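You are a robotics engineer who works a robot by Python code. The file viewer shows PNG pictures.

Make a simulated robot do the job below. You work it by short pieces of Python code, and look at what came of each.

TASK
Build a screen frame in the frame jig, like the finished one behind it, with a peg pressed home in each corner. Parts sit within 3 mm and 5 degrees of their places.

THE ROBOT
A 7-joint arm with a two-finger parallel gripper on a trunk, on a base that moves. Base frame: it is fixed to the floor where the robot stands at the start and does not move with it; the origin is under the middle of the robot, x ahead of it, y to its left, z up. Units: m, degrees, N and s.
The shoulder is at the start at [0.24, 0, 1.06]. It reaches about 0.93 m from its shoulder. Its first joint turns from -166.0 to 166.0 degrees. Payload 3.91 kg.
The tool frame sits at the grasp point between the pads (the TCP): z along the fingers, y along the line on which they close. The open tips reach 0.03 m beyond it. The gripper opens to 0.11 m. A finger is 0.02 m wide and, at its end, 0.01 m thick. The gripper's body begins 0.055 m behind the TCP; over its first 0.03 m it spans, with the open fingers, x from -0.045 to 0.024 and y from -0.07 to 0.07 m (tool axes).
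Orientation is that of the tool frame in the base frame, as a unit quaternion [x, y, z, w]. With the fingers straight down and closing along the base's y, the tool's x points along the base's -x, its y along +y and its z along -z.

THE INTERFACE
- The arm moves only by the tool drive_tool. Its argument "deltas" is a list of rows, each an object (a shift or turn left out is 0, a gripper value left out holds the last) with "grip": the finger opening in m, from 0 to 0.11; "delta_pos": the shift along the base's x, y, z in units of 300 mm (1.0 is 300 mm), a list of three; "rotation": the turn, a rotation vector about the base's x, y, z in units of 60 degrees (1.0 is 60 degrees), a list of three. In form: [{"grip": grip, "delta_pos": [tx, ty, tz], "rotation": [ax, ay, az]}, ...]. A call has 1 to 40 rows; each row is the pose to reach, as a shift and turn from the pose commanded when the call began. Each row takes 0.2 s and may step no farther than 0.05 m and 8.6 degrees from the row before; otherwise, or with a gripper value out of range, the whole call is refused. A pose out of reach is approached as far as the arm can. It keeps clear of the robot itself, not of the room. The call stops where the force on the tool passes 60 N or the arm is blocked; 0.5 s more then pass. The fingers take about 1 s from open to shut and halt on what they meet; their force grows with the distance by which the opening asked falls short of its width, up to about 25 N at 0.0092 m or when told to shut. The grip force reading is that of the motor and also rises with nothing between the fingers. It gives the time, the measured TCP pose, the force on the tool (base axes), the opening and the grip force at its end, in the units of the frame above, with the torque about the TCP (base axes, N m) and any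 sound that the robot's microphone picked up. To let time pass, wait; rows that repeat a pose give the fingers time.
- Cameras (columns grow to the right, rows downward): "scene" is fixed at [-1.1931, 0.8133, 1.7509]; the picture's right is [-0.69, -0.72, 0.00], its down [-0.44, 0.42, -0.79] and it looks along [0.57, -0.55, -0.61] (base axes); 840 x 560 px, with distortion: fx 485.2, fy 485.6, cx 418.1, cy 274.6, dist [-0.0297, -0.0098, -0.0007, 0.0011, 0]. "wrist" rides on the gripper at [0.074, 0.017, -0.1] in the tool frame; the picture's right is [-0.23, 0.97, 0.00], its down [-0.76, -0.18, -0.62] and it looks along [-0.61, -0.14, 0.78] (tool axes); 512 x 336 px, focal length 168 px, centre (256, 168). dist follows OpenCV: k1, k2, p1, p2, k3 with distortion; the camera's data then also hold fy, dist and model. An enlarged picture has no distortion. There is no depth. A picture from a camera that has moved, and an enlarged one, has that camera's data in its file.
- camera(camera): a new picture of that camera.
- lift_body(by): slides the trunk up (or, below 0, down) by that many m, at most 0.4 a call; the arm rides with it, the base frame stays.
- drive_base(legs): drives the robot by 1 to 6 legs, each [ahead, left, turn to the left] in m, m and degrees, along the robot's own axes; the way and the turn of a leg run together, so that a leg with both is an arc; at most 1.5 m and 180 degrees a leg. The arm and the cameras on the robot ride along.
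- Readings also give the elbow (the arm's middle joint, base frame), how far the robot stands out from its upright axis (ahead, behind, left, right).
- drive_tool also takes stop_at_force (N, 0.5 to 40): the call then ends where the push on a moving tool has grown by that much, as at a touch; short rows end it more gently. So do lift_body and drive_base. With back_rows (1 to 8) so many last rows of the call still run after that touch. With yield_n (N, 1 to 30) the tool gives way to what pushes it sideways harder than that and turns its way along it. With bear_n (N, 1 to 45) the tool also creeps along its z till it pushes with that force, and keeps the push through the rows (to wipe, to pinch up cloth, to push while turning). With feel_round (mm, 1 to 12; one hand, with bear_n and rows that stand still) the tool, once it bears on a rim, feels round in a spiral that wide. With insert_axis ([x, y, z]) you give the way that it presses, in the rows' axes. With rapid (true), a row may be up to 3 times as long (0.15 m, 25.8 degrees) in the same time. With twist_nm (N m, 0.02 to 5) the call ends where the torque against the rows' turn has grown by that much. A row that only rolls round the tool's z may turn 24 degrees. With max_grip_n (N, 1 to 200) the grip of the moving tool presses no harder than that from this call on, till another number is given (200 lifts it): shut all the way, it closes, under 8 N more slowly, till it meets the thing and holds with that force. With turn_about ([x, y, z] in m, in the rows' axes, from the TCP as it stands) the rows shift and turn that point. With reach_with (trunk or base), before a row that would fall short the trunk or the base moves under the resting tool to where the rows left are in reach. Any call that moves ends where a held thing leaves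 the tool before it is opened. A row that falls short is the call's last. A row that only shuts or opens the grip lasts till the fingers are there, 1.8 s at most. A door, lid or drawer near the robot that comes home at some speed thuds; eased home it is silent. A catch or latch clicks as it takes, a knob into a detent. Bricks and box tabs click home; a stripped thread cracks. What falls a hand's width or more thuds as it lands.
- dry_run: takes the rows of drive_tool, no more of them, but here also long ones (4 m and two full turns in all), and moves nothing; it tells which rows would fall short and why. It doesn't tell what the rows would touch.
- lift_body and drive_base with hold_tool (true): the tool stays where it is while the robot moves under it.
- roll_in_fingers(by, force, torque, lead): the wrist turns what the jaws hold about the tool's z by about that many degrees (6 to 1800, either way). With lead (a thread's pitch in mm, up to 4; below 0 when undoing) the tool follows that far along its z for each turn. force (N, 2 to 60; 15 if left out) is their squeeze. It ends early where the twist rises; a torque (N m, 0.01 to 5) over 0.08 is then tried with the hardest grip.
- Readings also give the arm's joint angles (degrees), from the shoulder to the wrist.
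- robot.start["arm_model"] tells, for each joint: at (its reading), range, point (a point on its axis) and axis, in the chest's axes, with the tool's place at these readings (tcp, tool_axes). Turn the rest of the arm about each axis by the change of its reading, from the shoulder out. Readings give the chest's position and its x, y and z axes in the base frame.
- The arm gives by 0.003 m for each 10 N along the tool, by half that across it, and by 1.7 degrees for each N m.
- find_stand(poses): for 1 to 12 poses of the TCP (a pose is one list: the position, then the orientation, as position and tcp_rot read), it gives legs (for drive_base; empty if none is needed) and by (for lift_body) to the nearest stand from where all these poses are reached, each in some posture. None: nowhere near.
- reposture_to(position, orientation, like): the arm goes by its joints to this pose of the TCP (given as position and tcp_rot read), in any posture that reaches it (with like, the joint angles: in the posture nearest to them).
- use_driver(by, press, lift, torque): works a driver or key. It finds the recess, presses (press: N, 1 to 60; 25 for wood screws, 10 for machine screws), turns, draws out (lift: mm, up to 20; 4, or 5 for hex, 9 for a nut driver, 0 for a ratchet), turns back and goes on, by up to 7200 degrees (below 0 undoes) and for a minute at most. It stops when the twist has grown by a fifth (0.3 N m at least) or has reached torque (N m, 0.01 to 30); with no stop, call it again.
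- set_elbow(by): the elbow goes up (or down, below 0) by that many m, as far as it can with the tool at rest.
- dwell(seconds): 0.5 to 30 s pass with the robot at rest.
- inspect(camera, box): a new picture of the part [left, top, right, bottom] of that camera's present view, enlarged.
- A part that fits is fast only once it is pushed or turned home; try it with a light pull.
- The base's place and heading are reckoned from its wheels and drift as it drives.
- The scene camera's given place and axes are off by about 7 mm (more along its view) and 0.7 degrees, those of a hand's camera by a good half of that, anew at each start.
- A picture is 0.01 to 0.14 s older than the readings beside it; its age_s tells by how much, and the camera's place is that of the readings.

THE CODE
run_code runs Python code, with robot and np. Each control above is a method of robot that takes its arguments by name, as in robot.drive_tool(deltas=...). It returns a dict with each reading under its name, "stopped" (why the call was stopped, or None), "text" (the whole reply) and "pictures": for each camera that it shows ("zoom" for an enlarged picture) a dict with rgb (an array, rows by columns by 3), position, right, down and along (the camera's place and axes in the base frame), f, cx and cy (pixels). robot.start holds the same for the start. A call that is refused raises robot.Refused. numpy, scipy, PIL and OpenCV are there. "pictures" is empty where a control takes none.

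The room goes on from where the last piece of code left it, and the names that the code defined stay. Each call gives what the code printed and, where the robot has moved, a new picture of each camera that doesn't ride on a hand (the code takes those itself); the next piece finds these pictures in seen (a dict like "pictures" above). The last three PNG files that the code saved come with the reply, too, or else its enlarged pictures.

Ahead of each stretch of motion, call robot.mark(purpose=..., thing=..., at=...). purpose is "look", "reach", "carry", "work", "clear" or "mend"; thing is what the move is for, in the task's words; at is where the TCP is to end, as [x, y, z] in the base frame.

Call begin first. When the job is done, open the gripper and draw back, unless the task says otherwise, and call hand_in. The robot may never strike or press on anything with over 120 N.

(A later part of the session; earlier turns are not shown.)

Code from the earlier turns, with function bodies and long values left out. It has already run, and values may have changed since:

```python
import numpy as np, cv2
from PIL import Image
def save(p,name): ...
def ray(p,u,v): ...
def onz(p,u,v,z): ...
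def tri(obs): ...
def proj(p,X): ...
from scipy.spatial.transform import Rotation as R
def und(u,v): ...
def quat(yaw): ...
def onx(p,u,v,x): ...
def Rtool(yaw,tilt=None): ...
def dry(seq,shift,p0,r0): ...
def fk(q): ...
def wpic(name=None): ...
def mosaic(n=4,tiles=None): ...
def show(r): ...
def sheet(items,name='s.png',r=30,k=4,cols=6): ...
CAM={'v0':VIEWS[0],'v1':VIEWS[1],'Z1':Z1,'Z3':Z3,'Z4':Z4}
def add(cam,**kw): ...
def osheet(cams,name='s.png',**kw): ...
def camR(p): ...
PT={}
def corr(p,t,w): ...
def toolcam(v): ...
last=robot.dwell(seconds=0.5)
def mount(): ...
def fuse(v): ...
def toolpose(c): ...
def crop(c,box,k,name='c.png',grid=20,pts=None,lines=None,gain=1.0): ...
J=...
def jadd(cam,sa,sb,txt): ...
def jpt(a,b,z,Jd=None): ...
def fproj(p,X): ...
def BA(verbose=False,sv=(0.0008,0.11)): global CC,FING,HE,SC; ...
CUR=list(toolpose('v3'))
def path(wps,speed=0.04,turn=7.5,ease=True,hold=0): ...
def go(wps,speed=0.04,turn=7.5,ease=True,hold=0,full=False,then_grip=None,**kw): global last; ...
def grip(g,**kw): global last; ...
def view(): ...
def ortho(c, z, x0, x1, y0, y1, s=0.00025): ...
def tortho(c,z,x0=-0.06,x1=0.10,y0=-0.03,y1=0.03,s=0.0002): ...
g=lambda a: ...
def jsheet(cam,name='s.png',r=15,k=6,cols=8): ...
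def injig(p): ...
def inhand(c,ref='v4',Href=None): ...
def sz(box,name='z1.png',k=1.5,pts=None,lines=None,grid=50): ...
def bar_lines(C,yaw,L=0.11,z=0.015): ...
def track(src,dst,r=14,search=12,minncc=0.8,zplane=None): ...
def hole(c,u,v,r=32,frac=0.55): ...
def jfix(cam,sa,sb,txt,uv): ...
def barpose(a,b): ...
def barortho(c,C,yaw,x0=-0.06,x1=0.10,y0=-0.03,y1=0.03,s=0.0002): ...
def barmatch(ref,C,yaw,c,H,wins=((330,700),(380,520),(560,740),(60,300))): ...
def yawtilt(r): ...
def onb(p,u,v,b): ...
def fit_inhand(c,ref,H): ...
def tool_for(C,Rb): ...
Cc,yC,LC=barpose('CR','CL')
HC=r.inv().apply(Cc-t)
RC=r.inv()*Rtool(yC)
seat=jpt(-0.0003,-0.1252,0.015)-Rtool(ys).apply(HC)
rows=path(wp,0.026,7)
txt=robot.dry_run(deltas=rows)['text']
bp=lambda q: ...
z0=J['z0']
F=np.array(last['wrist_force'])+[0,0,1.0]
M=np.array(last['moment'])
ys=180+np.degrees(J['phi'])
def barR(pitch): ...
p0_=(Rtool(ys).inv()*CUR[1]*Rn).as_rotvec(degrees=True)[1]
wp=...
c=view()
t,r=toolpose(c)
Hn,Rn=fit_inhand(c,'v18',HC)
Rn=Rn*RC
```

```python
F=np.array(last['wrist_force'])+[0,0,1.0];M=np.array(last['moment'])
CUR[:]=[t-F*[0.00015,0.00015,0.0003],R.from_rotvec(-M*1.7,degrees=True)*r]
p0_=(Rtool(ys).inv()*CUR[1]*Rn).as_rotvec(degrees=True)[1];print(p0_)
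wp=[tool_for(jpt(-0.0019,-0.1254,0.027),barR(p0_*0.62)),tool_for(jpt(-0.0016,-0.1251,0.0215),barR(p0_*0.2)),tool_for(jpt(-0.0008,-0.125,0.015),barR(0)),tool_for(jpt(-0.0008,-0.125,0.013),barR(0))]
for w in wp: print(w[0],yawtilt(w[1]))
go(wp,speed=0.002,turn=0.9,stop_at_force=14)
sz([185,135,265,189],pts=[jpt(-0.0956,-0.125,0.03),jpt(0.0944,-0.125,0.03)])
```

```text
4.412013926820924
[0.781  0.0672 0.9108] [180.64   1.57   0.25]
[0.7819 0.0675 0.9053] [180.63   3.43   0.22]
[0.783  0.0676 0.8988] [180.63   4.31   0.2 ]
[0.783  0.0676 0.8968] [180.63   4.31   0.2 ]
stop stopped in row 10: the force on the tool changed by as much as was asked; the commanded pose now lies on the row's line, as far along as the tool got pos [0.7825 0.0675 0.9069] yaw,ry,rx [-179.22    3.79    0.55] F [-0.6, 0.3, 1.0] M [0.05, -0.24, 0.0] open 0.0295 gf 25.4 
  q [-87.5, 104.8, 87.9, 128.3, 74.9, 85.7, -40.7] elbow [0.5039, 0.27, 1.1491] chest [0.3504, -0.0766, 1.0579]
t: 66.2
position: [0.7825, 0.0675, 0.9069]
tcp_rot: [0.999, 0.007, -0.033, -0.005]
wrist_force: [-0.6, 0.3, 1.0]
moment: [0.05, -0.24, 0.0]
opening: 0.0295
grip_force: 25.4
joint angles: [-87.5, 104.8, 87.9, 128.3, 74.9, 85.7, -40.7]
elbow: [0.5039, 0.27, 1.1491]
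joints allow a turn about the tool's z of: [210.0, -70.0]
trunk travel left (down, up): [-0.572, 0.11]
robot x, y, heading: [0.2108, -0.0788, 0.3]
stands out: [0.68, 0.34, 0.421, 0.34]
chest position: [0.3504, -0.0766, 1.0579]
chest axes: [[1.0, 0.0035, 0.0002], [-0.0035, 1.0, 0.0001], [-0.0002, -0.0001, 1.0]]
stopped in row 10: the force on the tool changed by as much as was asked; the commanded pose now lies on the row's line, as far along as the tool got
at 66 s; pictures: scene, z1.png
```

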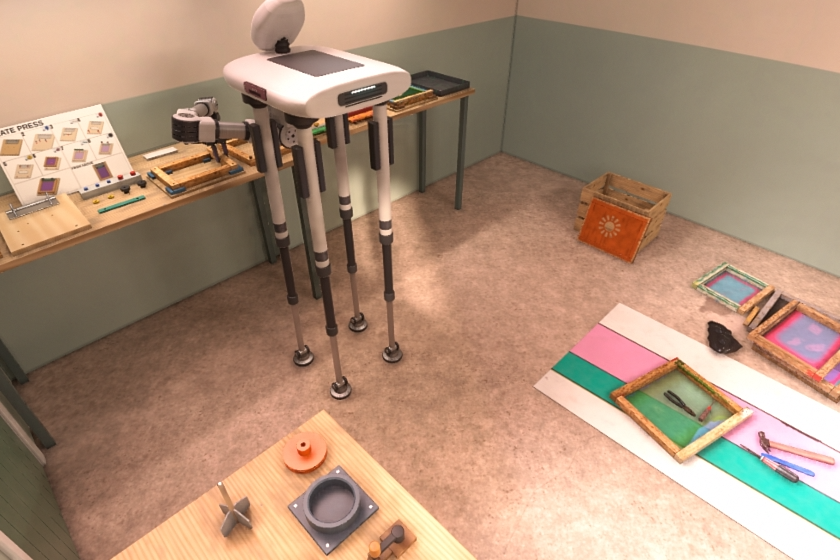

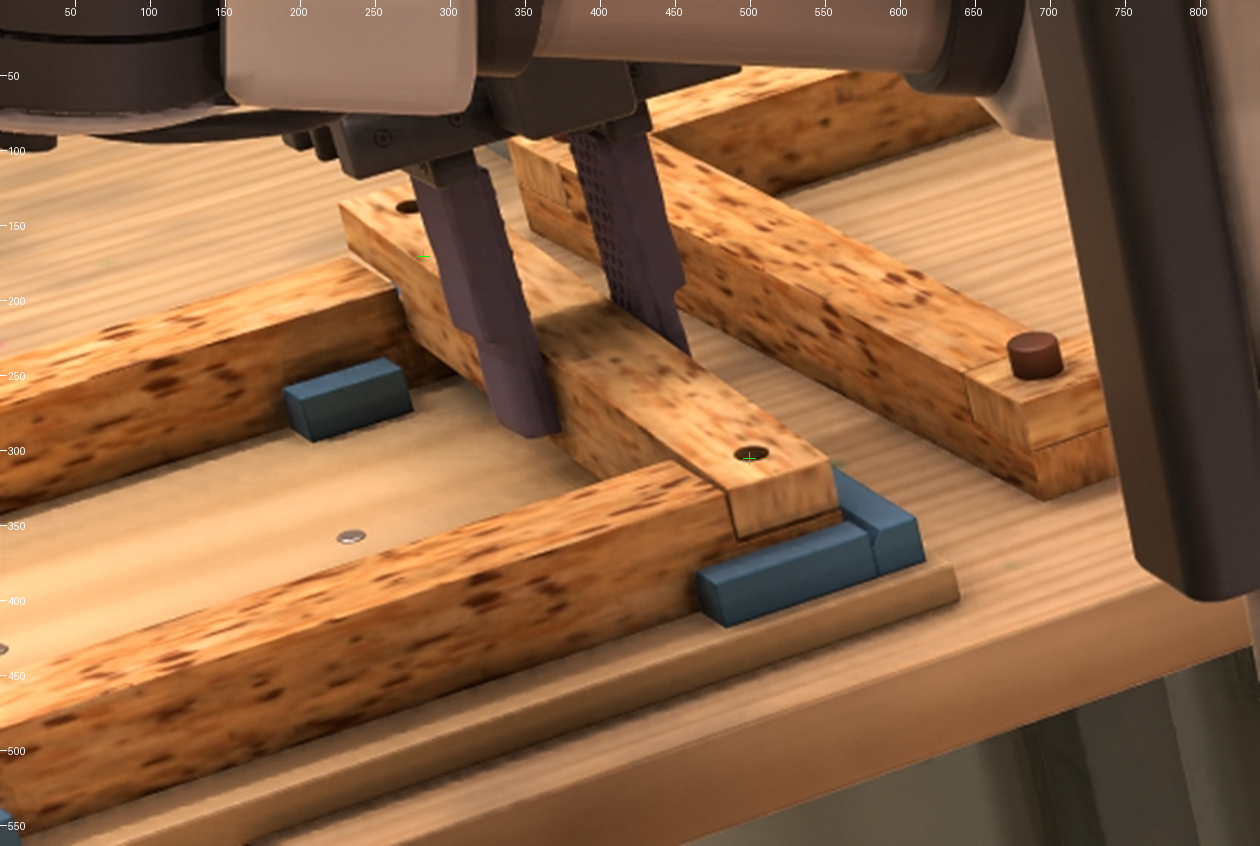

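```python
c=view();track('v20',c,minncc=0.88,search=14);BA()
t,r=toolpose(c);print(t,yawtilt(r))
Hn,Rn=fit_inhand(c,'v18',HC);Rn=Rn*RC
print('centre',bp([0,0,0]),'near notch bottom',bp([-0.0793,0,0.015]),'near notch top',bp([-0.0793,0,0]),'near tip under',bp([-0.11,0,0]),'far notch bottom',bp([0.0793,0,0.015]),'far notch top',bp([0.0793,0,0]))
rr=robot.inspect(camera='scene',box=[200,145,230,165]);z=rr['pictures']['zoom'];CAM['S21']=z;CC['S21']=corr(z,SC[:3],SC[3:])
crop('S21',(0,0,840,564),1.5,'z1.png',grid=50,gain=0.7)
Image.fromarray(CAM[c]['rgb'][:900,500:1500]).save('c2.png')
crop(c,(640,0,1160,260),2.5,'c1.png',gain=0.8)
```

```text
v21
tracked 11 of 12
cost 142.1 HE t(tool) mm [ 1.8333 -2.0785  3.2827] rot [ 0.212   0.038  -0.1111] finger [0.0098 0.0286 0.0007]
v20 [ 0.1 -0.3 -0. ] [-0.05 -0.    0.05]
v21 [-0.8 -0.1  0. ] [-0.03  0.11  0.02]
jig {'cx': 0.7813, 'cy': 0.1924, 'phi': 0.0156, 'z0': 0.8639, 'Ai': 0.1106, 'Bi': 0.1405, 'w': 0.0139, 'h': 0.0128, 'c': 0.003, 'd': 0.0047, 'Ae0': 0.0657, 'Bs0': 0.0957, 'Ii': 0.0794, 'I0': 0.0701, 'I1': 0.1} phi deg 0.89 sd [0.2 0.3 0.8 1.8]
big res [('v0', 'blkNL', [2.1, -0.7]), ('v1', 'tRf', [0.6, -2.5]), ('v9', '-1,1:Ae0,Bi,0', [-2.1, -1.4]), ('v12', '1,1:Ii-w,I1,0', [2.1, 0.1])]
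[0.7823 0.0672 0.9076] [180.9    3.87   0.44]
ncc 0.88 pitch,dx,dz,dy,yaw [ 7.93  0.98 -0.1   0.08  0.01]
centre [-0.0008 -0.1254  0.0234] near notch bottom [-0.0788 -0.1254  0.0026] near notch top [-0.0799 -0.1254  0.0176] near tip under [-0.1105 -0.1255  0.0154] far notch bottom [ 0.0794 -0.1252  0.0142] far notch top [ 0.0783 -0.1253  0.0291]
at 66 s; pictures: z1.png, c2.png, c1.png
```

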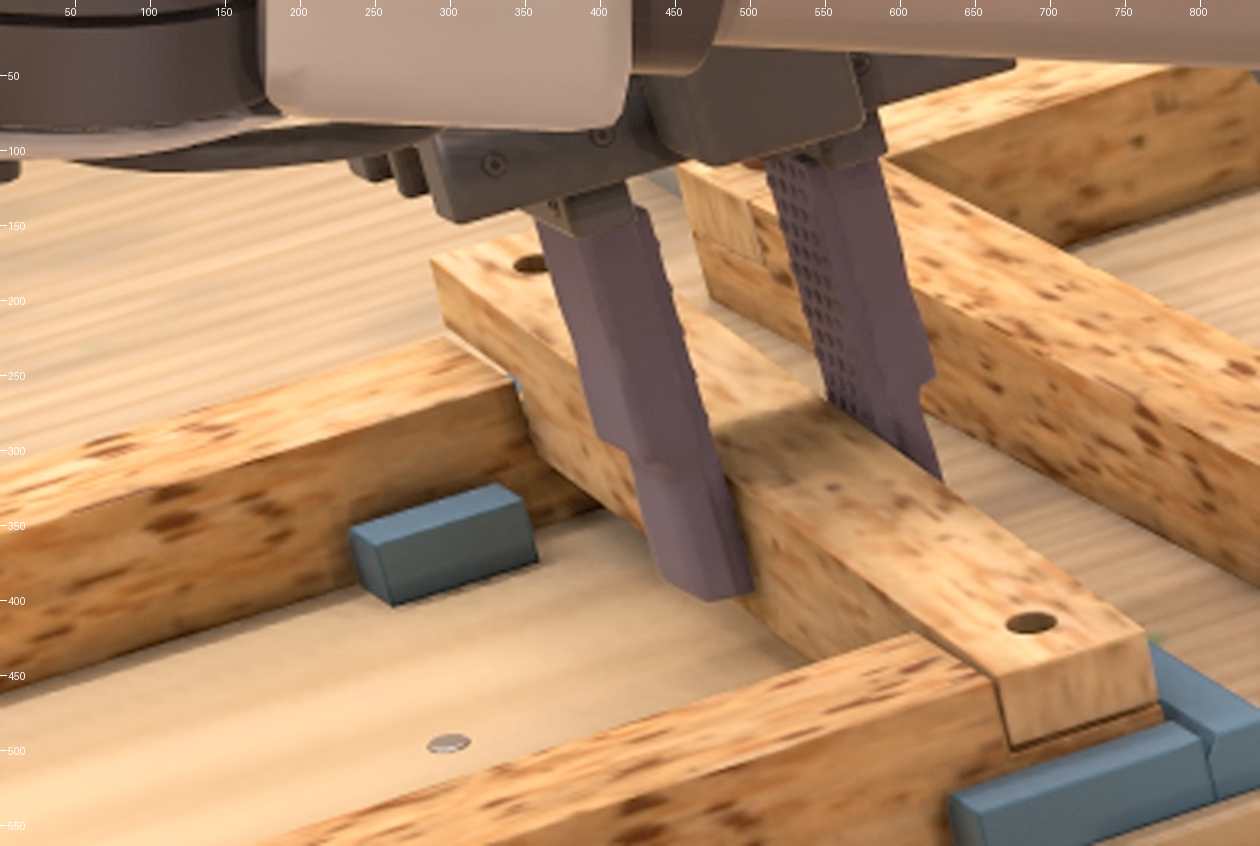

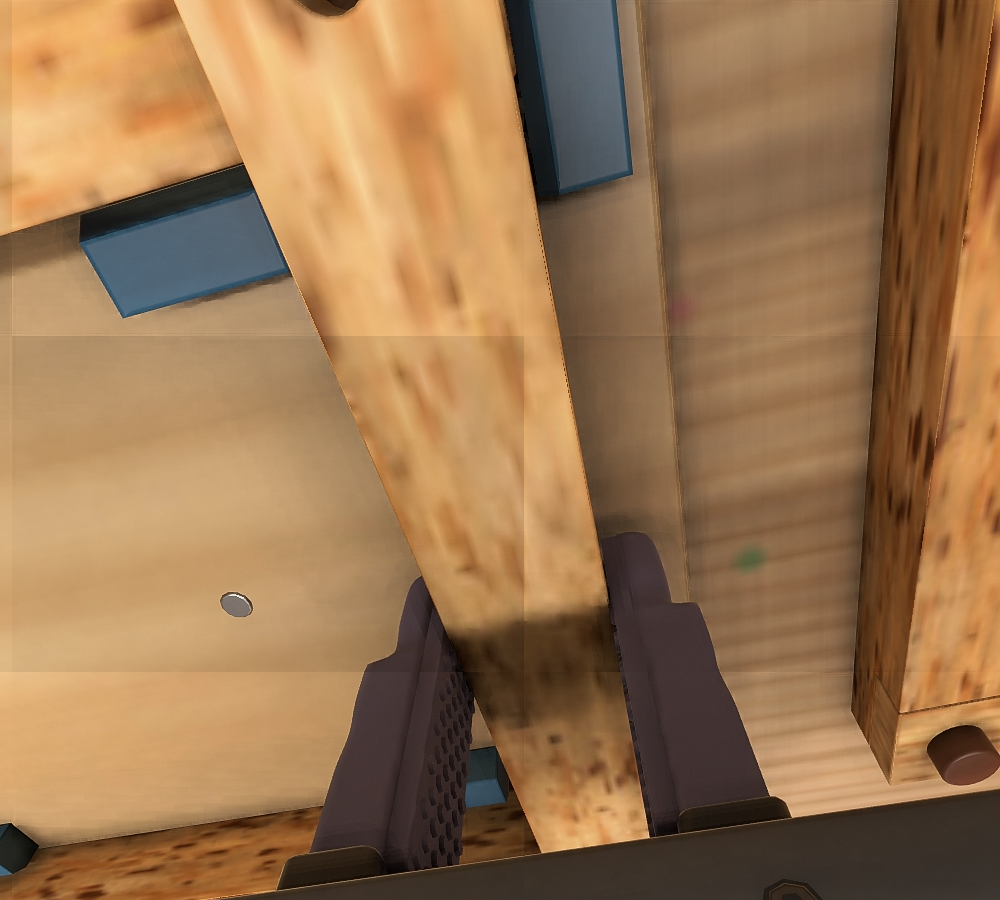

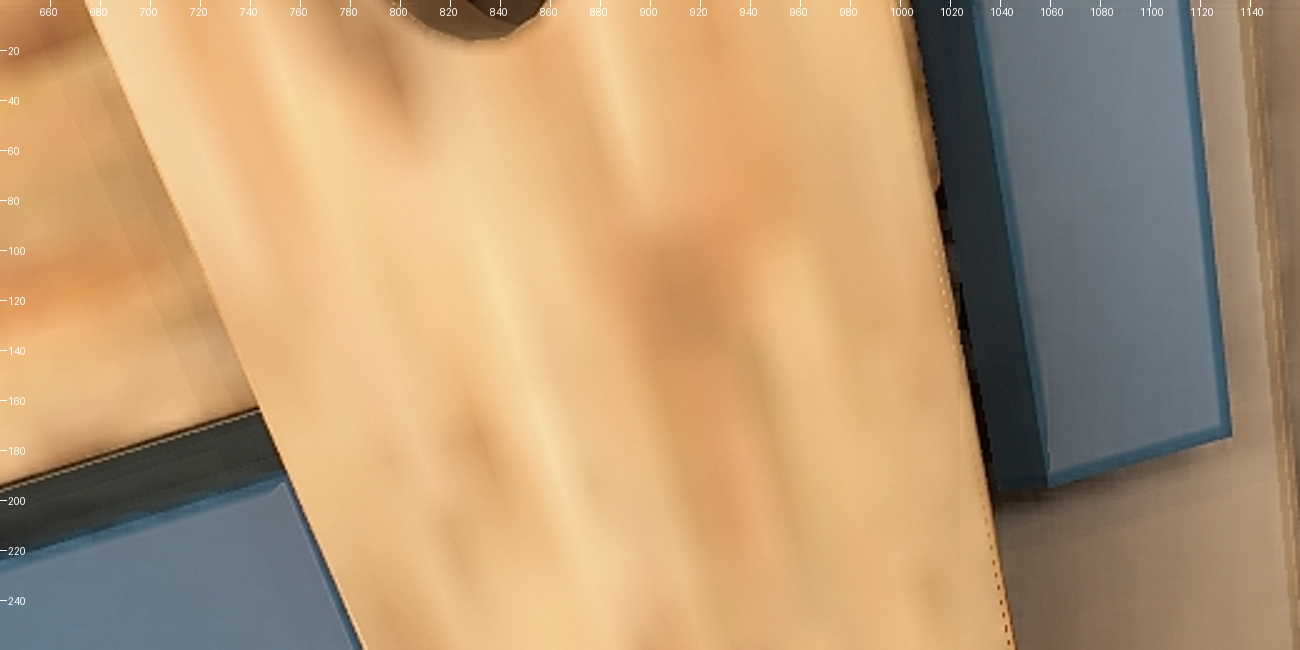

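```python
F=np.array(last['wrist_force'])+[0,0,1.0];M=np.array(last['moment'])
CUR[:]=[t-F*[0.00015,0.00015,0.0003],R.from_rotvec(-M*1.7,degrees=True)*r]
p0_=(Rtool(ys).inv()*CUR[1]*Rn).as_rotvec(degrees=True)[1];print(p0_)
wp=[tool_for(jpt(-0.0012,-0.1254,0.0275),barR(3.0)),tool_for(jpt(-0.0029,-0.1254,0.0297),barR(1.8))]
for w in wp: print(w[0],yawtilt(w[1]))
go(wp,speed=0.002,turn=0.9,hold=1)
c=view();track('v21',c,minncc=0.88,search=14);BA()
t,r=toolpose(c);print(t,yawtilt(r))
def fit_inhand2(c,ref,H,p0):
    return fit_inhand(c,ref,H)
Hn,Rn=fit_inhand(c,'v18',HC);Rn=Rn*RC
print('centre',bp([0,0,0]),'near notch bottom',bp([-0.0793,0,0.015]),'near notch top',bp([-0.0793,0,0]),'near tip under',bp([-0.11,0,0]),'far notch bottom',bp([0.0793,0,0.015]),'far notch top',bp([0.0793,0,0]))
sz([200,145,230,165])
```

```text
3.762393861395101
[0.7822 0.0672 0.9117] [180.83   5.04   0.2 ]
[0.781  0.0672 0.9139] [180.82   6.24   0.18]
stop None pos [0.7827 0.0668 0.912 ] yaw,ry,rx [-179.19    6.07   -0.04] F [3.8, 0.6, -1.6] M [0.01, -0.19, 0.04] open 0.0295 gf 24.8 
  q [-86.6, 105.3, 87.7, 126.8, 72.5, 87.5, -39.8] elbow [0.5109, 0.2696, 1.1529] chest [0.3508, -0.0765, 1.058]
v22
tracked 11 of 11
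cost 147.4 HE t(tool) mm [ 1.8367 -2.0714  3.3239] rot [ 0.2119  0.0335 -0.1094] finger [0.0098 0.0286 0.0007]
v21 [-0.8 -0.1  0. ] [-0.02  0.12  0.01]
v22 [-0.3  0.3 -0. ] [-0.02 -0.13  0.09]
jig {'cx': 0.7813, 'cy': 0.1924, 'phi': 0.0157, 'z0': 0.8638, 'Ai': 0.1106, 'Bi': 0.1405, 'w': 0.014, 'h': 0.0128, 'c': 0.003, 'd': 0.0047, 'Ae0': 0.0656, 'Bs0': 0.0957, 'Ii': 0.0794, 'I0': 0.0701, 'I1': 0.1} phi deg 0.9 sd [0.2 0.3 0.8 1.8]
big res [('v0', 'blkNL', [2.1, -0.7]), ('v1', 'tRf', [0.6, -2.6]), ('v9', '-1,1:Ae0,Bi,0', [-2.1, -1.4]), ('v12', '1,1:Ii-w,I1,0', [2.1, 0.1])]
[0.7824 0.0669 0.9127] [180.6    6.11   0.05]
ncc 0.89 pitch,dx,dz,dy,yaw [7.84 0.91 0.05 0.07 0.  ]
centre [-0.0016 -0.1257  0.0284] near notch bottom [-0.0803 -0.1255  0.0109] near notch top [-0.0808 -0.1254  0.0259] near tip under [-0.1115 -0.1253  0.0249] far notch bottom [ 0.0782 -0.126   0.016 ] far notch top [ 0.0777 -0.126   0.031 ]
at 68 s; pictures: scene, z1.png
```

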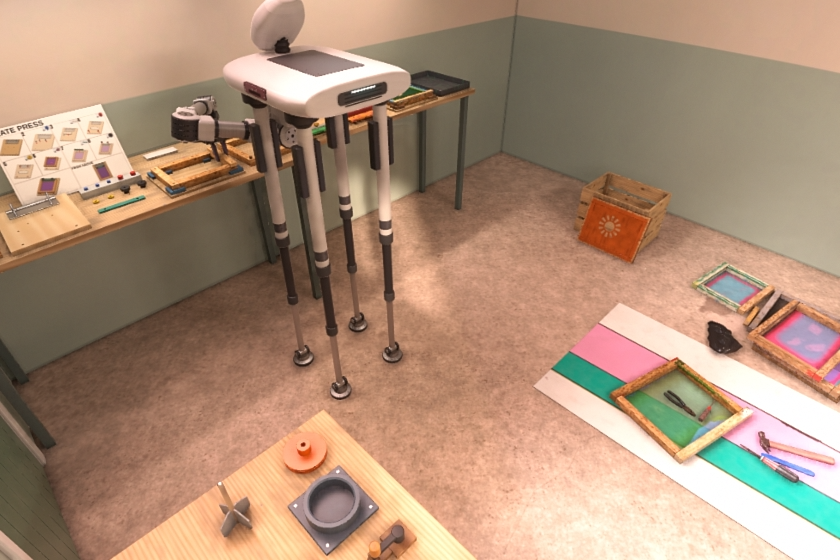

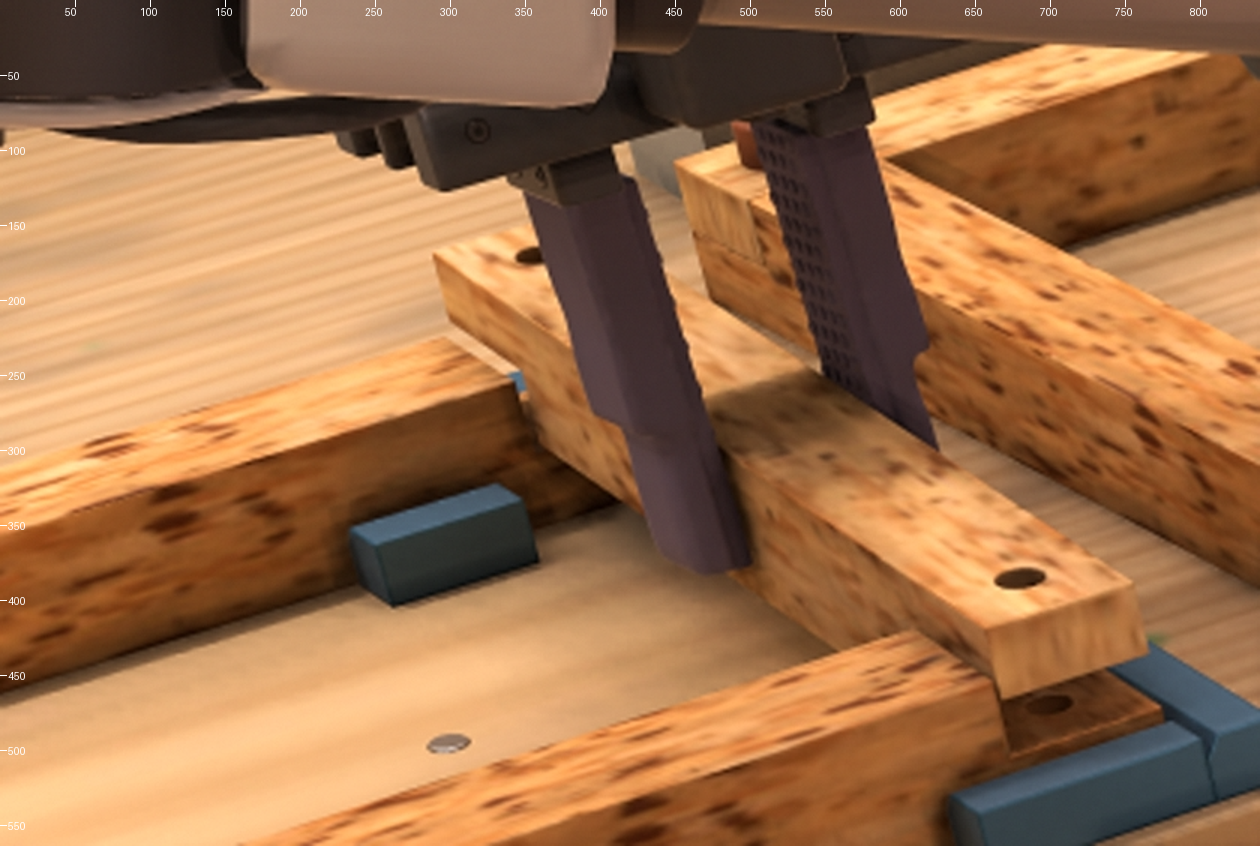

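```python
CUR[:]=[t,r]
go([(t+[-0.0002,0.0003,-0.005],r,None),(t+[0.0003,0.0007,-0.010],r,None),(t+[0.001,0.0007,-0.0165],r,None)],speed=0.0025,stop_at_force=15)
sz([185,135,265,189],pts=[jpt(-0.0956,-0.125,0.03),jpt(0.0944,-0.125,0.03)])
```

```text
stop None pos [0.7831 0.0686 0.8982] yaw,ry,rx [-179.19    6.77   -0.05] F [7.5, -0.4, 4.0] M [-0.04, 0.22, 0.17] open 0.0298 gf 25.0 
  q [-85.9, 104.5, 89.7, 126.6, 73.8, 86.8, -40.0] elbow [0.5101, 0.2681, 1.1472] chest [0.3509, -0.0767, 1.0581]
at 69 s; pictures: scene, z1.png
```

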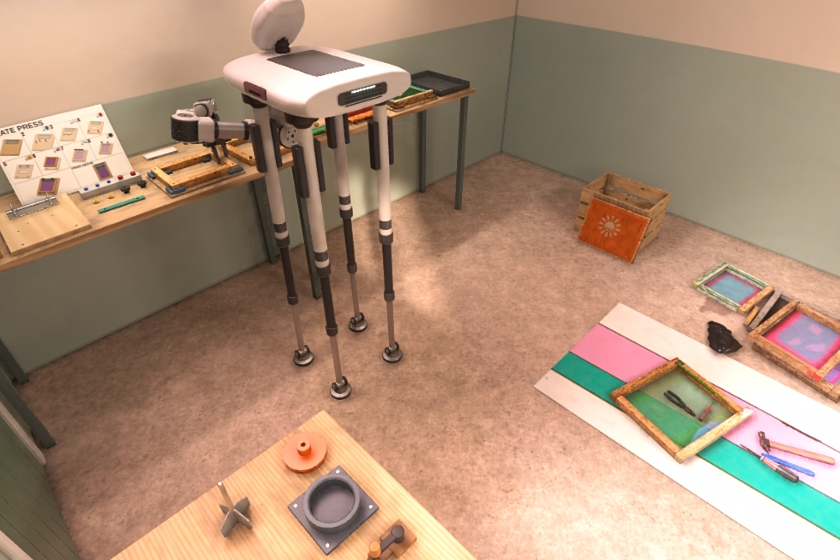

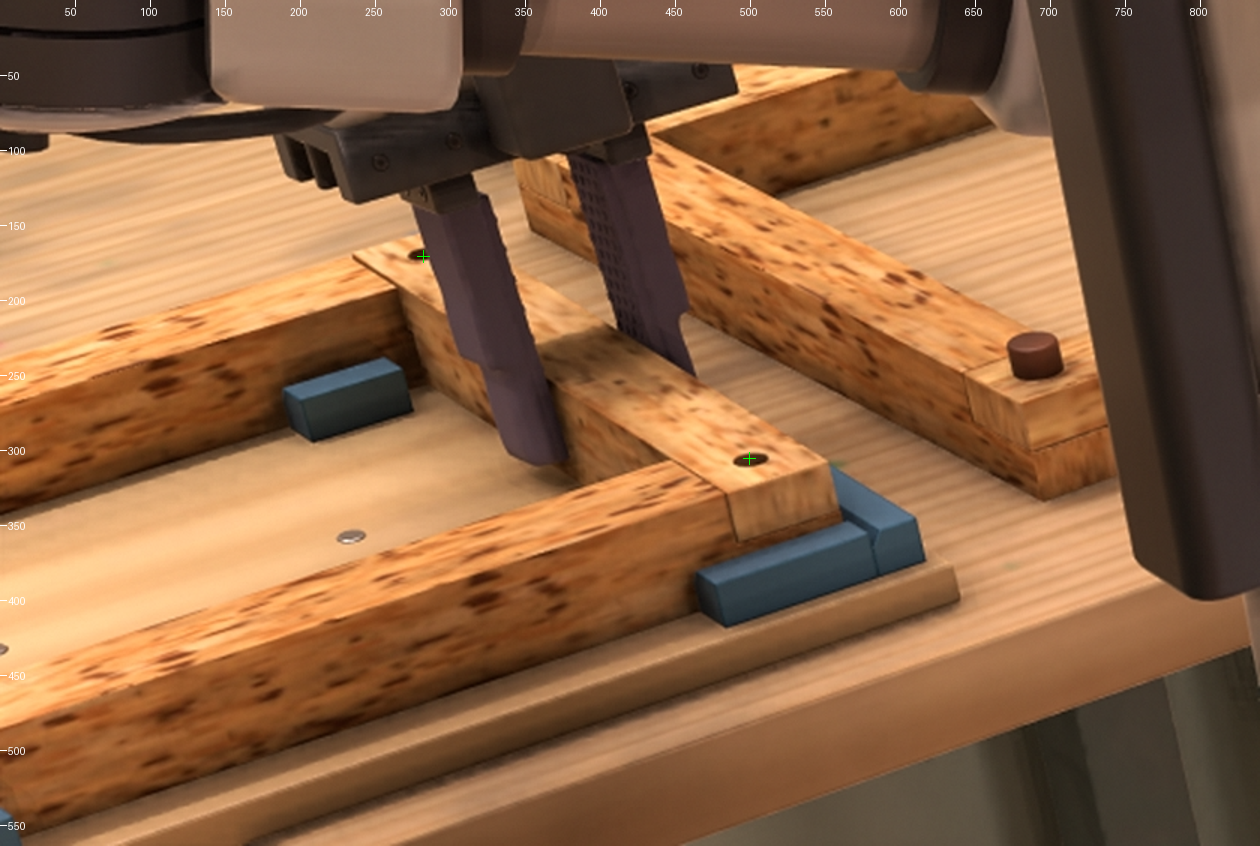

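```python
robot.mark(purpose='clear',thing='second short bar',at=[0.786,0.068,0.935])
CUR[:]=[np.array([0.7822,0.0682,0.8965]),Rtool(180.7,[0,6.3,0])]
grip(0.044)
print(PT['p1'],PT['blkNL'])
robot.mark(purpose='reach',thing='first peg',at=[float(PT['p1'][0]),float(PT['p1'][1]),0.9115])
p=CUR[0]
go([(p+[0.003,0,0.033],Rtool(180.7,[0,5,0]),None),([0.83,0.05,0.95],Rtool(180.7,[0,2,0]),0.04),([1.0,-0.032,0.948],Rtool(180.7),0.03),([PT['p1'][0],PT['p1'][1],0.932],Rtool(180.7),0.03)],speed=0.03,hold=1)
c=view()
```

```text
stop None pos [0.7831 0.0686 0.8985] yaw,ry,rx [-179.08    6.77   -0.05] F [0.0, -0.1, -0.2] M [0.02, -0.02, 0.01] open 0.0447 gf 0.0 
  q [-85.9, 104.5, 89.7, 126.5, 73.7, 86.8, -40.0] elbow [0.5101, 0.2681, 1.1472] chest [0.3505, -0.0765, 1.0581]
[ 1.0299 -0.0439  0.8904] [ 1.0096 -0.0191  0.8817]
stop None pos [ 1.0298 -0.0444  0.9333] yaw,ry,rx [-179.2     0.23    0.11] F [-0.1, -0.5, 0.3] M [0.02, 0.02, -0.03] open 0.0307 gf 0.0 
  q [-44.9, 104.5, 94.5, 83.3, 75.0, 87.7, -38.1] elbow [0.7236, 0.1435, 1.1449] chest [0.3506, -0.0765, 1.058]
v23
at 73 s; pictures: scene
```

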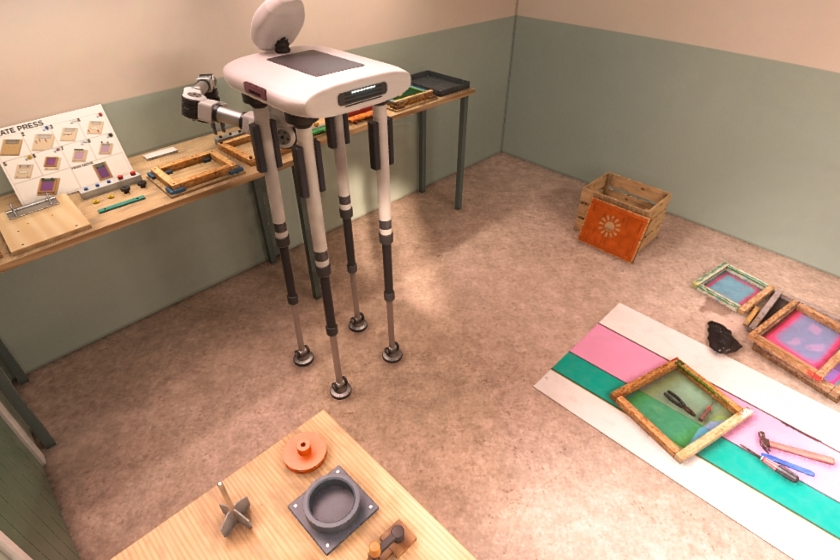

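View /workdir/runs/start0/view23.jpg

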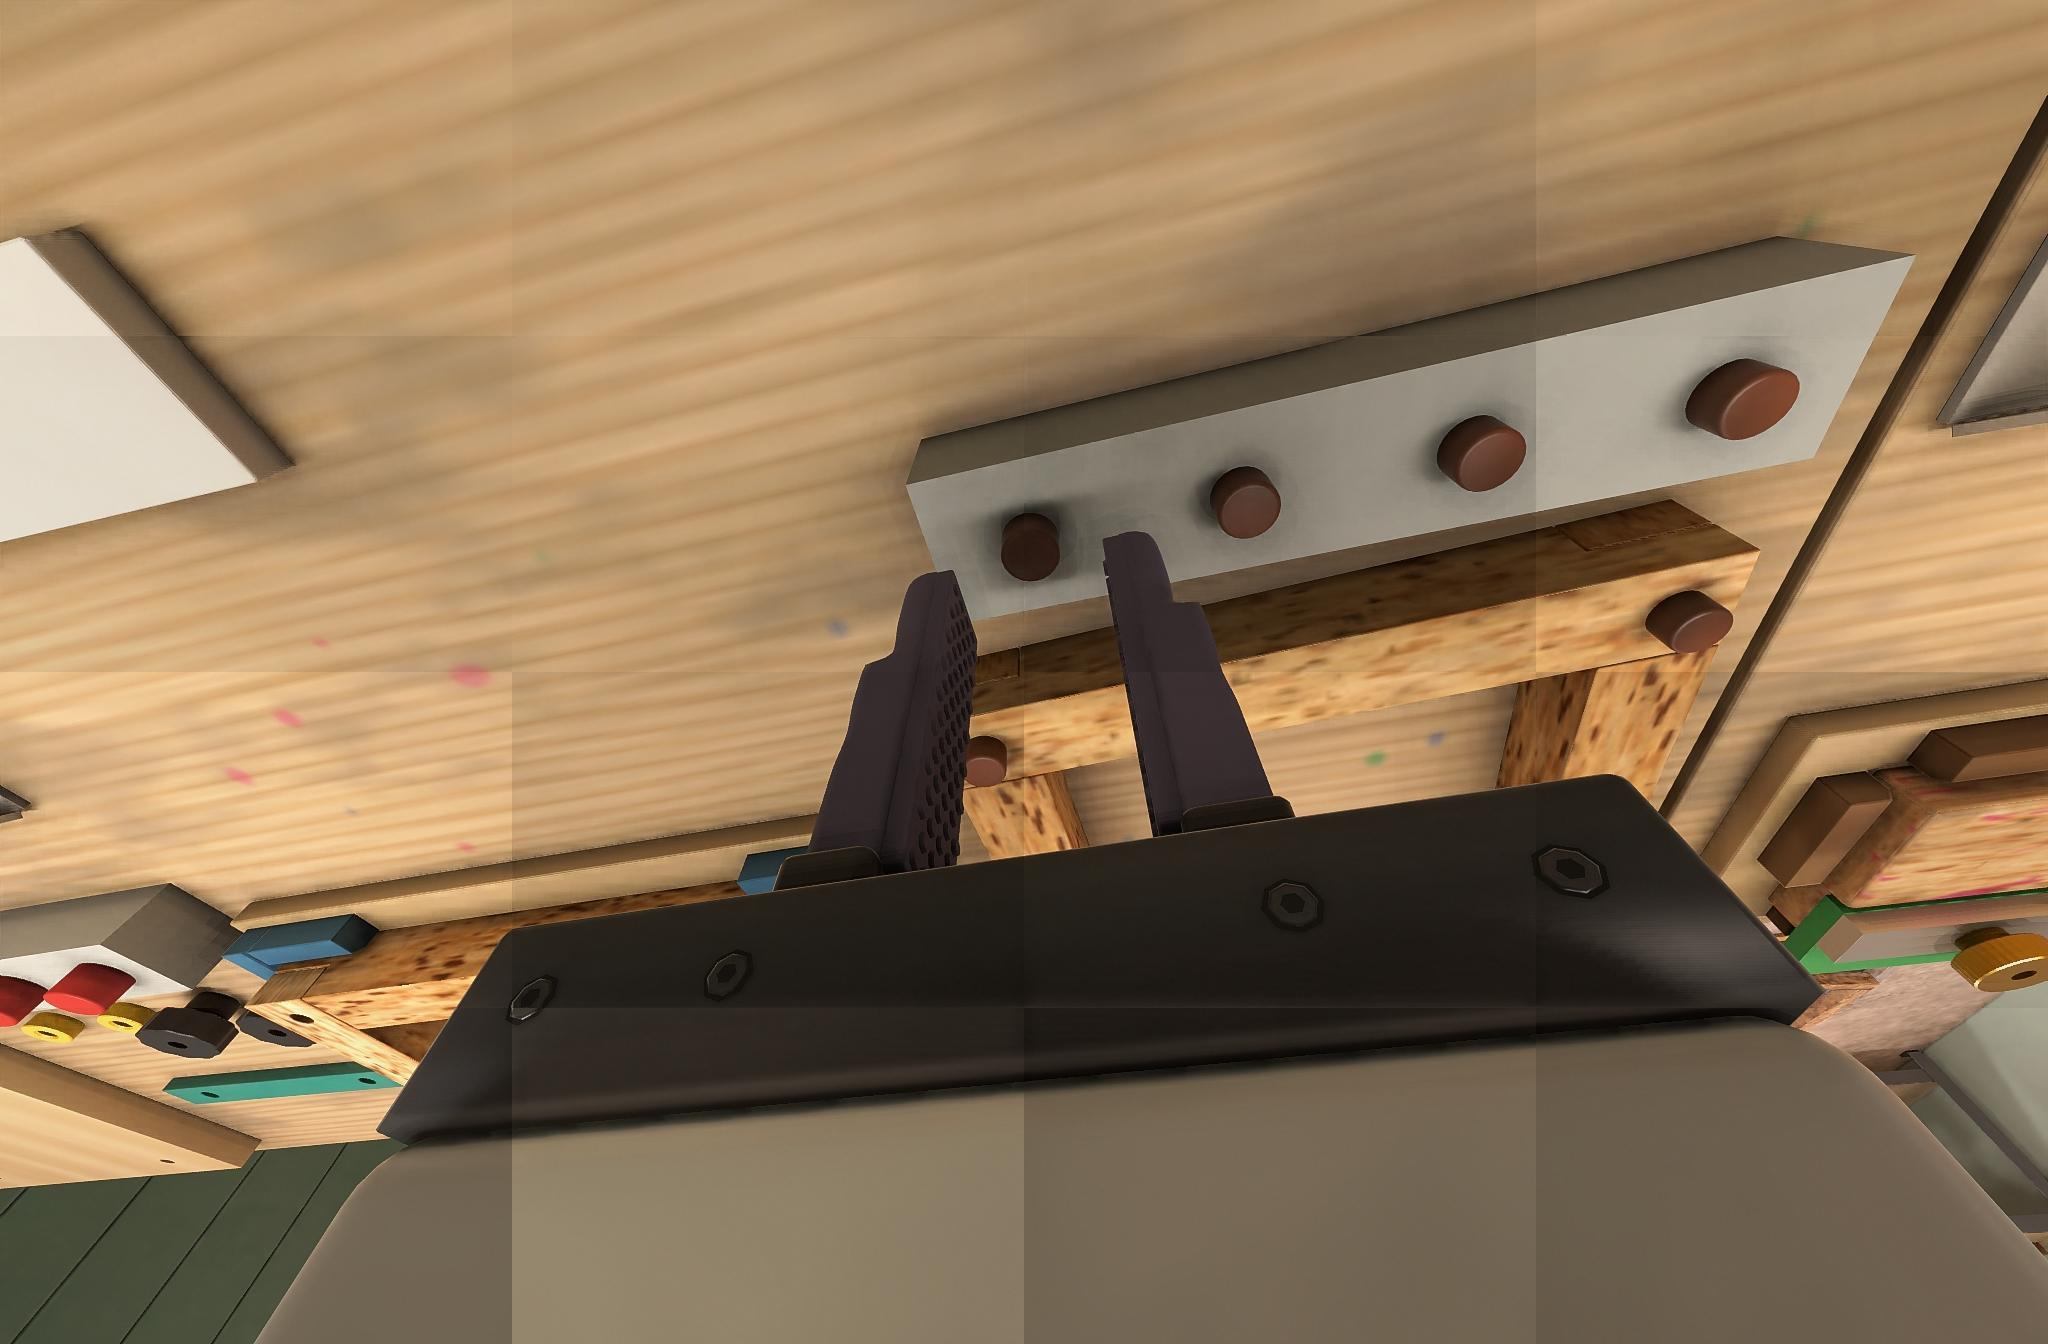

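```python
add('v23',blkFL=(906,485),blkFR=(1916,255),blkNR=(1813,457),w2=(256,482),k2=(178,1044),tLn=(953.5,570),tRn=(1102,538))
jadd('v23',1,1,"Ai+w,Bs0,0:355,913")
BA()
t,r=toolpose('v23');print(t,yawtilt(r))
def circ(C,rad,n=40,Rm=None):
    a=np.linspace(0,2*np.pi,n+1);P=np.stack([np.cos(a),np.sin(a),0*a],1)*rad
    if Rm is not None: P=Rm.apply(P)
    P=P+C;return [(P[i],P[i+1]) for i in range(n)]
L=[]
for n in ('p1','p2','p3','p4'): L+=circ(PT[n],0.0075)+circ(PT[n]-[0,0,0.009],0.0075)
a=crop('v23',(980,440,1300,600),4,None,gain=0.6,lines=L);b=crop('v23',(1420,345,1820,505),3.2,None,gain=0.6,lines=L)
Image.fromarray(np.vstack([np.asarray(a),np.asarray(b)])).save('c1.png')
for n in ('p1','p2','p3','p4','blkFL'): print(n,PT[n],r.inv().apply(PT[n]-t))
print('poster',onz(CC['v23'],1937,420,0.852),onz(CC['v23'],1952,436,0.856),onz(CC['v23'],2047,235,0.852))
```

```text
cost 149.2 HE t(tool) mm [ 1.8342 -2.0583  3.3525] rot [ 0.2039  0.0248 -0.1124] finger [0.0098 0.0286 0.0007]
v22 [-0.3  0.2 -0. ] [-0.01 -0.12  0.09]
v23 [-0.3  0.   0.1] [-0.06 -0.04  0.01]
jig {'cx': 0.7813, 'cy': 0.1924, 'phi': 0.0156, 'z0': 0.8637, 'Ai': 0.1106, 'Bi': 0.1405, 'w': 0.014, 'h': 0.0128, 'c': 0.003, 'd': 0.0047, 'Ae0': 0.0656, 'Bs0': 0.0957, 'Ii': 0.0794, 'I0': 0.0701, 'I1': 0.1} phi deg 0.89 sd [0.2 0.3 0.8 1.8]
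big res [('v0', 'blkNL', [2.1, -0.7]), ('v1', 'tRf', [0.6, -2.5]), ('v9', '-1,1:Ae0,Bi,0', [-2.1, -1.4]), ('v12', '1,1:Ii-w,I1,0', [2.1, 0.1])]
[ 1.0287 -0.0448  0.9333] [180.77   0.31   0.16]
p1 [ 1.0299 -0.044   0.8903] [ 0.0015 -0.0007  0.0429]
p2 [ 1.0305 -0.094   0.8903] [0.0014 0.0493 0.0428]
p3 [ 1.0316 -0.144   0.8902] [0.0019 0.0994 0.0427]
p4 [ 1.0325 -0.1938  0.8903] [0.0021 0.1492 0.0425]
blkFL [ 1.0493 -0.0185  0.8815] [ 0.0213 -0.0258  0.0517]
poster [ 0.9986 -0.2773  0.852 ] [ 0.9955 -0.2786  0.856 ] [ 1.0401 -0.2762  0.852 ]
at 73 s; pictures: c1.png
```

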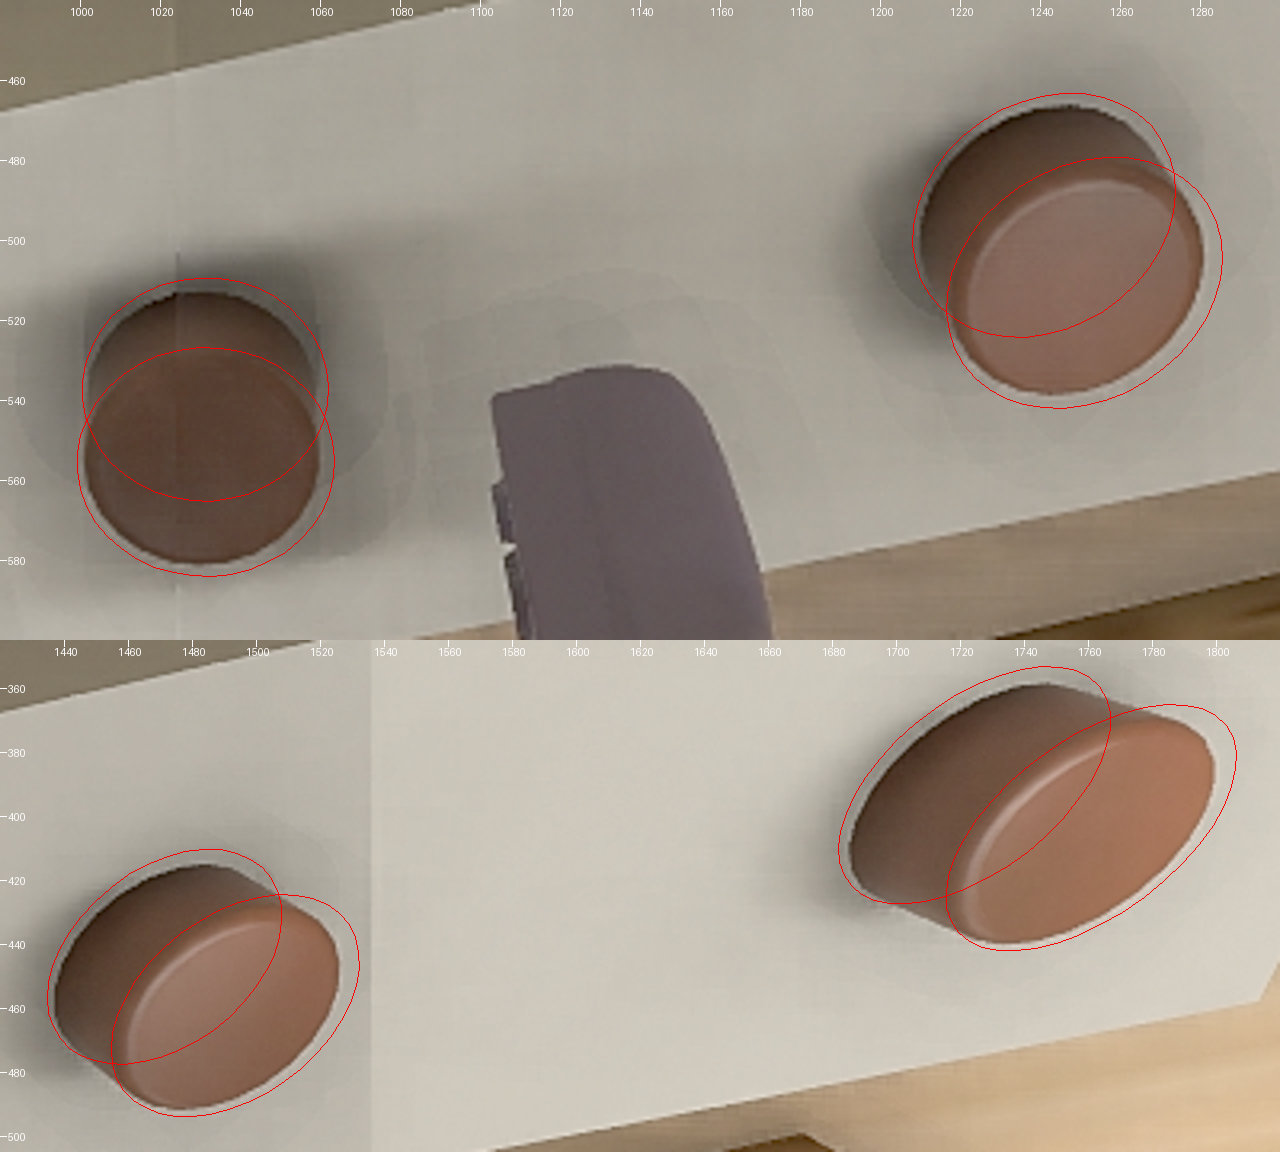

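```python
CUR[:]=[t,r]
YP=180.8
zg=PT['blkFL'][2]+0.0016+FING[1]
go([([PT['p1'][0],PT['p1'][1]+0.0002,zg],Rtool(YP),0.028)],speed=0.01)
assert not last['stopped'] and abs(last['wrist_force'][2])<4
grip(0.0)
c=view()
crop(c,(880,460,1200,700),4,'c1.png',gain=0.6)
```

```text
stop None pos [ 1.031  -0.0432  0.9103] yaw,ry,rx [-179.31    0.23   -0.  ] F [-0.2, -0.3, 1.0] M [0.0, 0.04, -0.04] open 0.0282 gf 0.1 
  q [-44.8, 102.8, 95.9, 83.6, 76.5, 85.8, -38.2] elbow [0.7255, 0.1476, 1.1345] chest [0.3505, -0.0765, 1.058]
stop None pos [ 1.0309 -0.0431  0.9103] yaw,ry,rx [-179.2     0.11   -0.  ] F [-0.4, 0.0, -0.2] M [-0.01, -0.01, -0.02] open 0.013 gf 24.9 
  q [-44.8, 102.8, 95.9, 83.6, 76.5, 85.8, -38.2] elbow [0.7255, 0.1476, 1.1345] chest [0.3505, -0.0765, 1.058]
v24
at 76 s; pictures: scene, c1.png
```

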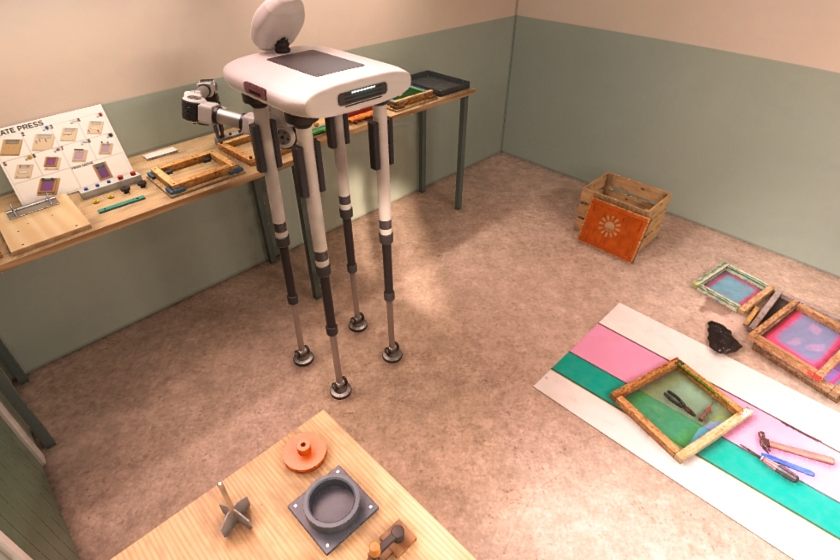

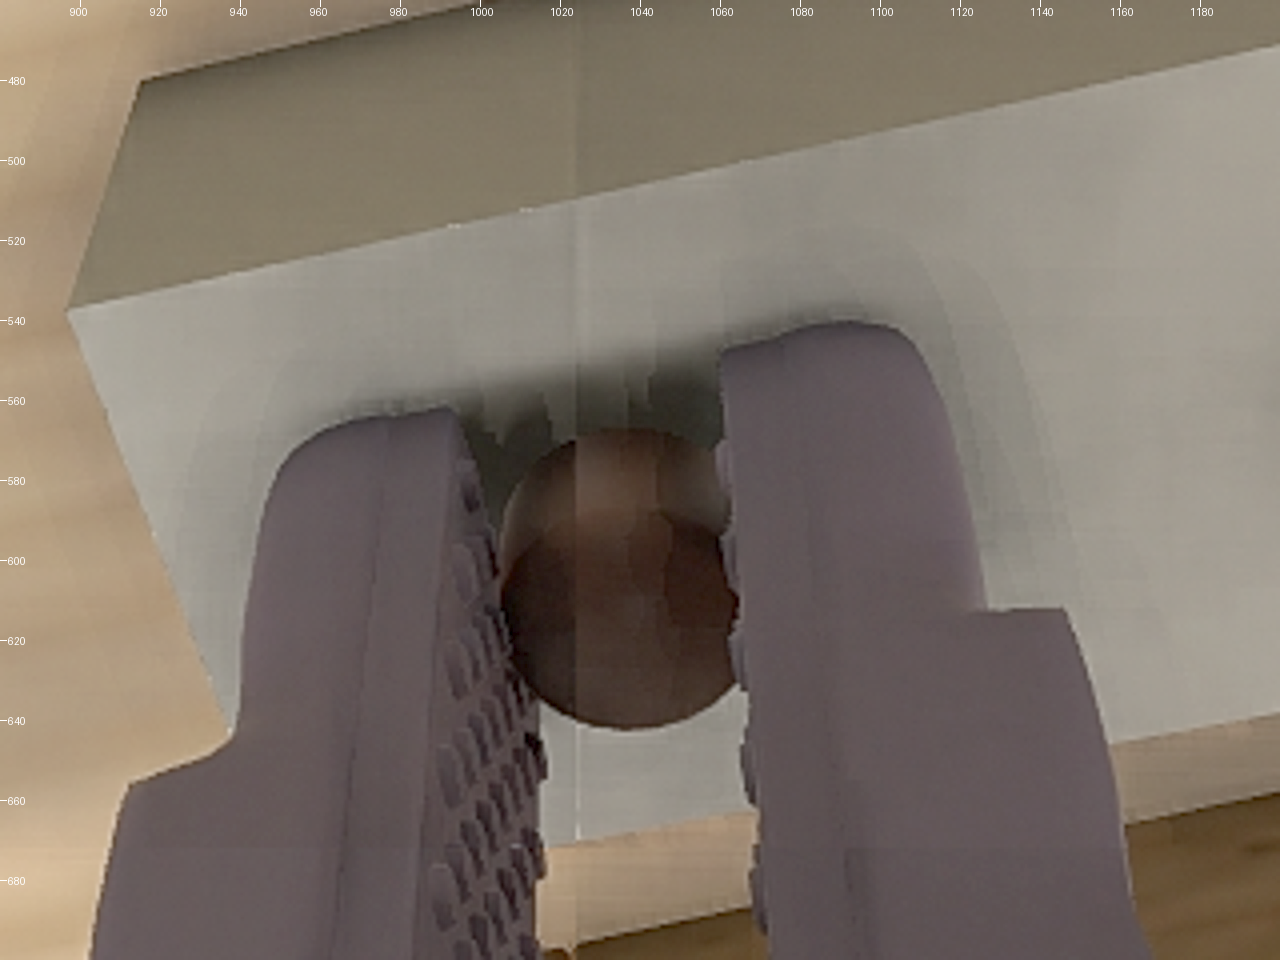

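```python
track('v23',c,minncc=0.9,search=14);BA()
t,r=toolpose(c);print(t,yawtilt(r));HP=r.inv().apply(PT['p1']-t);print('peg top in tool',HP)
CUR[:]=[t,r]
HOLE={'FR':jpt(0.0940,-0.125,0.03),'NR':jpt(-0.096,-0.125,0.03),'FL':jpt(0.0945,0.125,0.03),'NL':jpt(-0.0955,0.125,0.03)}
h=HOLE['FR']
robot.mark(purpose='carry',thing='first peg to the far right corner',at=[float(h[0]),float(h[1]),0.923])
go([(t+[0,0,0.018],r,None),(t+[0,0,0.04],r,None),([1.01,-0.03,0.968],Rtool(YP),None),([0.90,0.052,0.968],Rtool(YP),None),([h[0],h[1],0.962],Rtool(YP),None)],speed=0.02,hold=1)
c=view()
crop(c,(880,420,1200,700),3.5,'c1.png',gain=0.6)
sz([195,140,235,167])
```

```text
tracked 4 of 6
cost 150.1 HE t(tool) mm [ 1.8226 -2.0463  3.3675] rot [ 0.2023  0.0203 -0.1134] finger [0.0098 0.0286 0.0007]
v23 [-0.4  0.1  0.1] [-0.04 -0.03  0.  ]
v24 [ 0.3 -0.1  0.1] [-0.03 -0.07  0.07]
jig {'cx': 0.7813, 'cy': 0.1924, 'phi': 0.0156, 'z0': 0.8637, 'Ai': 0.1105, 'Bi': 0.1405, 'w': 0.014, 'h': 0.0128, 'c': 0.003, 'd': 0.0047, 'Ae0': 0.0656, 'Bs0': 0.0957, 'Ii': 0.0794, 'I0': 0.0701, 'I1': 0.1} phi deg 0.9 sd [0.2 0.3 0.8 1.8]
big res [('v0', 'blkNL', [2.2, -0.7]), ('v1', 'tRf', [0.5, -2.5]), ('v9', '-1,1:Ae0,Bi,0', [-2.1, -1.4]), ('v12', '1,1:Ii-w,I1,0', [2.1, 0.1])]
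[ 1.0306 -0.0439  0.911 ] [180.72   0.15  -0.04]
peg top in tool [-0.0006  0.0001  0.0207]
stop None pos [0.8774 0.0704 0.9611] yaw,ry,rx [-179.31   -0.     -0.11] F [-0.5, 0.5, 0.6] M [0.02, 0.0, -0.02] open 0.0129 gf 25.2 
  q [-76.6, 107.2, 85.2, 111.6, 72.3, 87.9, -35.9] elbow [0.5641, 0.2522, 1.1686] chest [0.3516, -0.0767, 1.0594]
v25
at 79 s; pictures: scene, c1.png, z1.png
```

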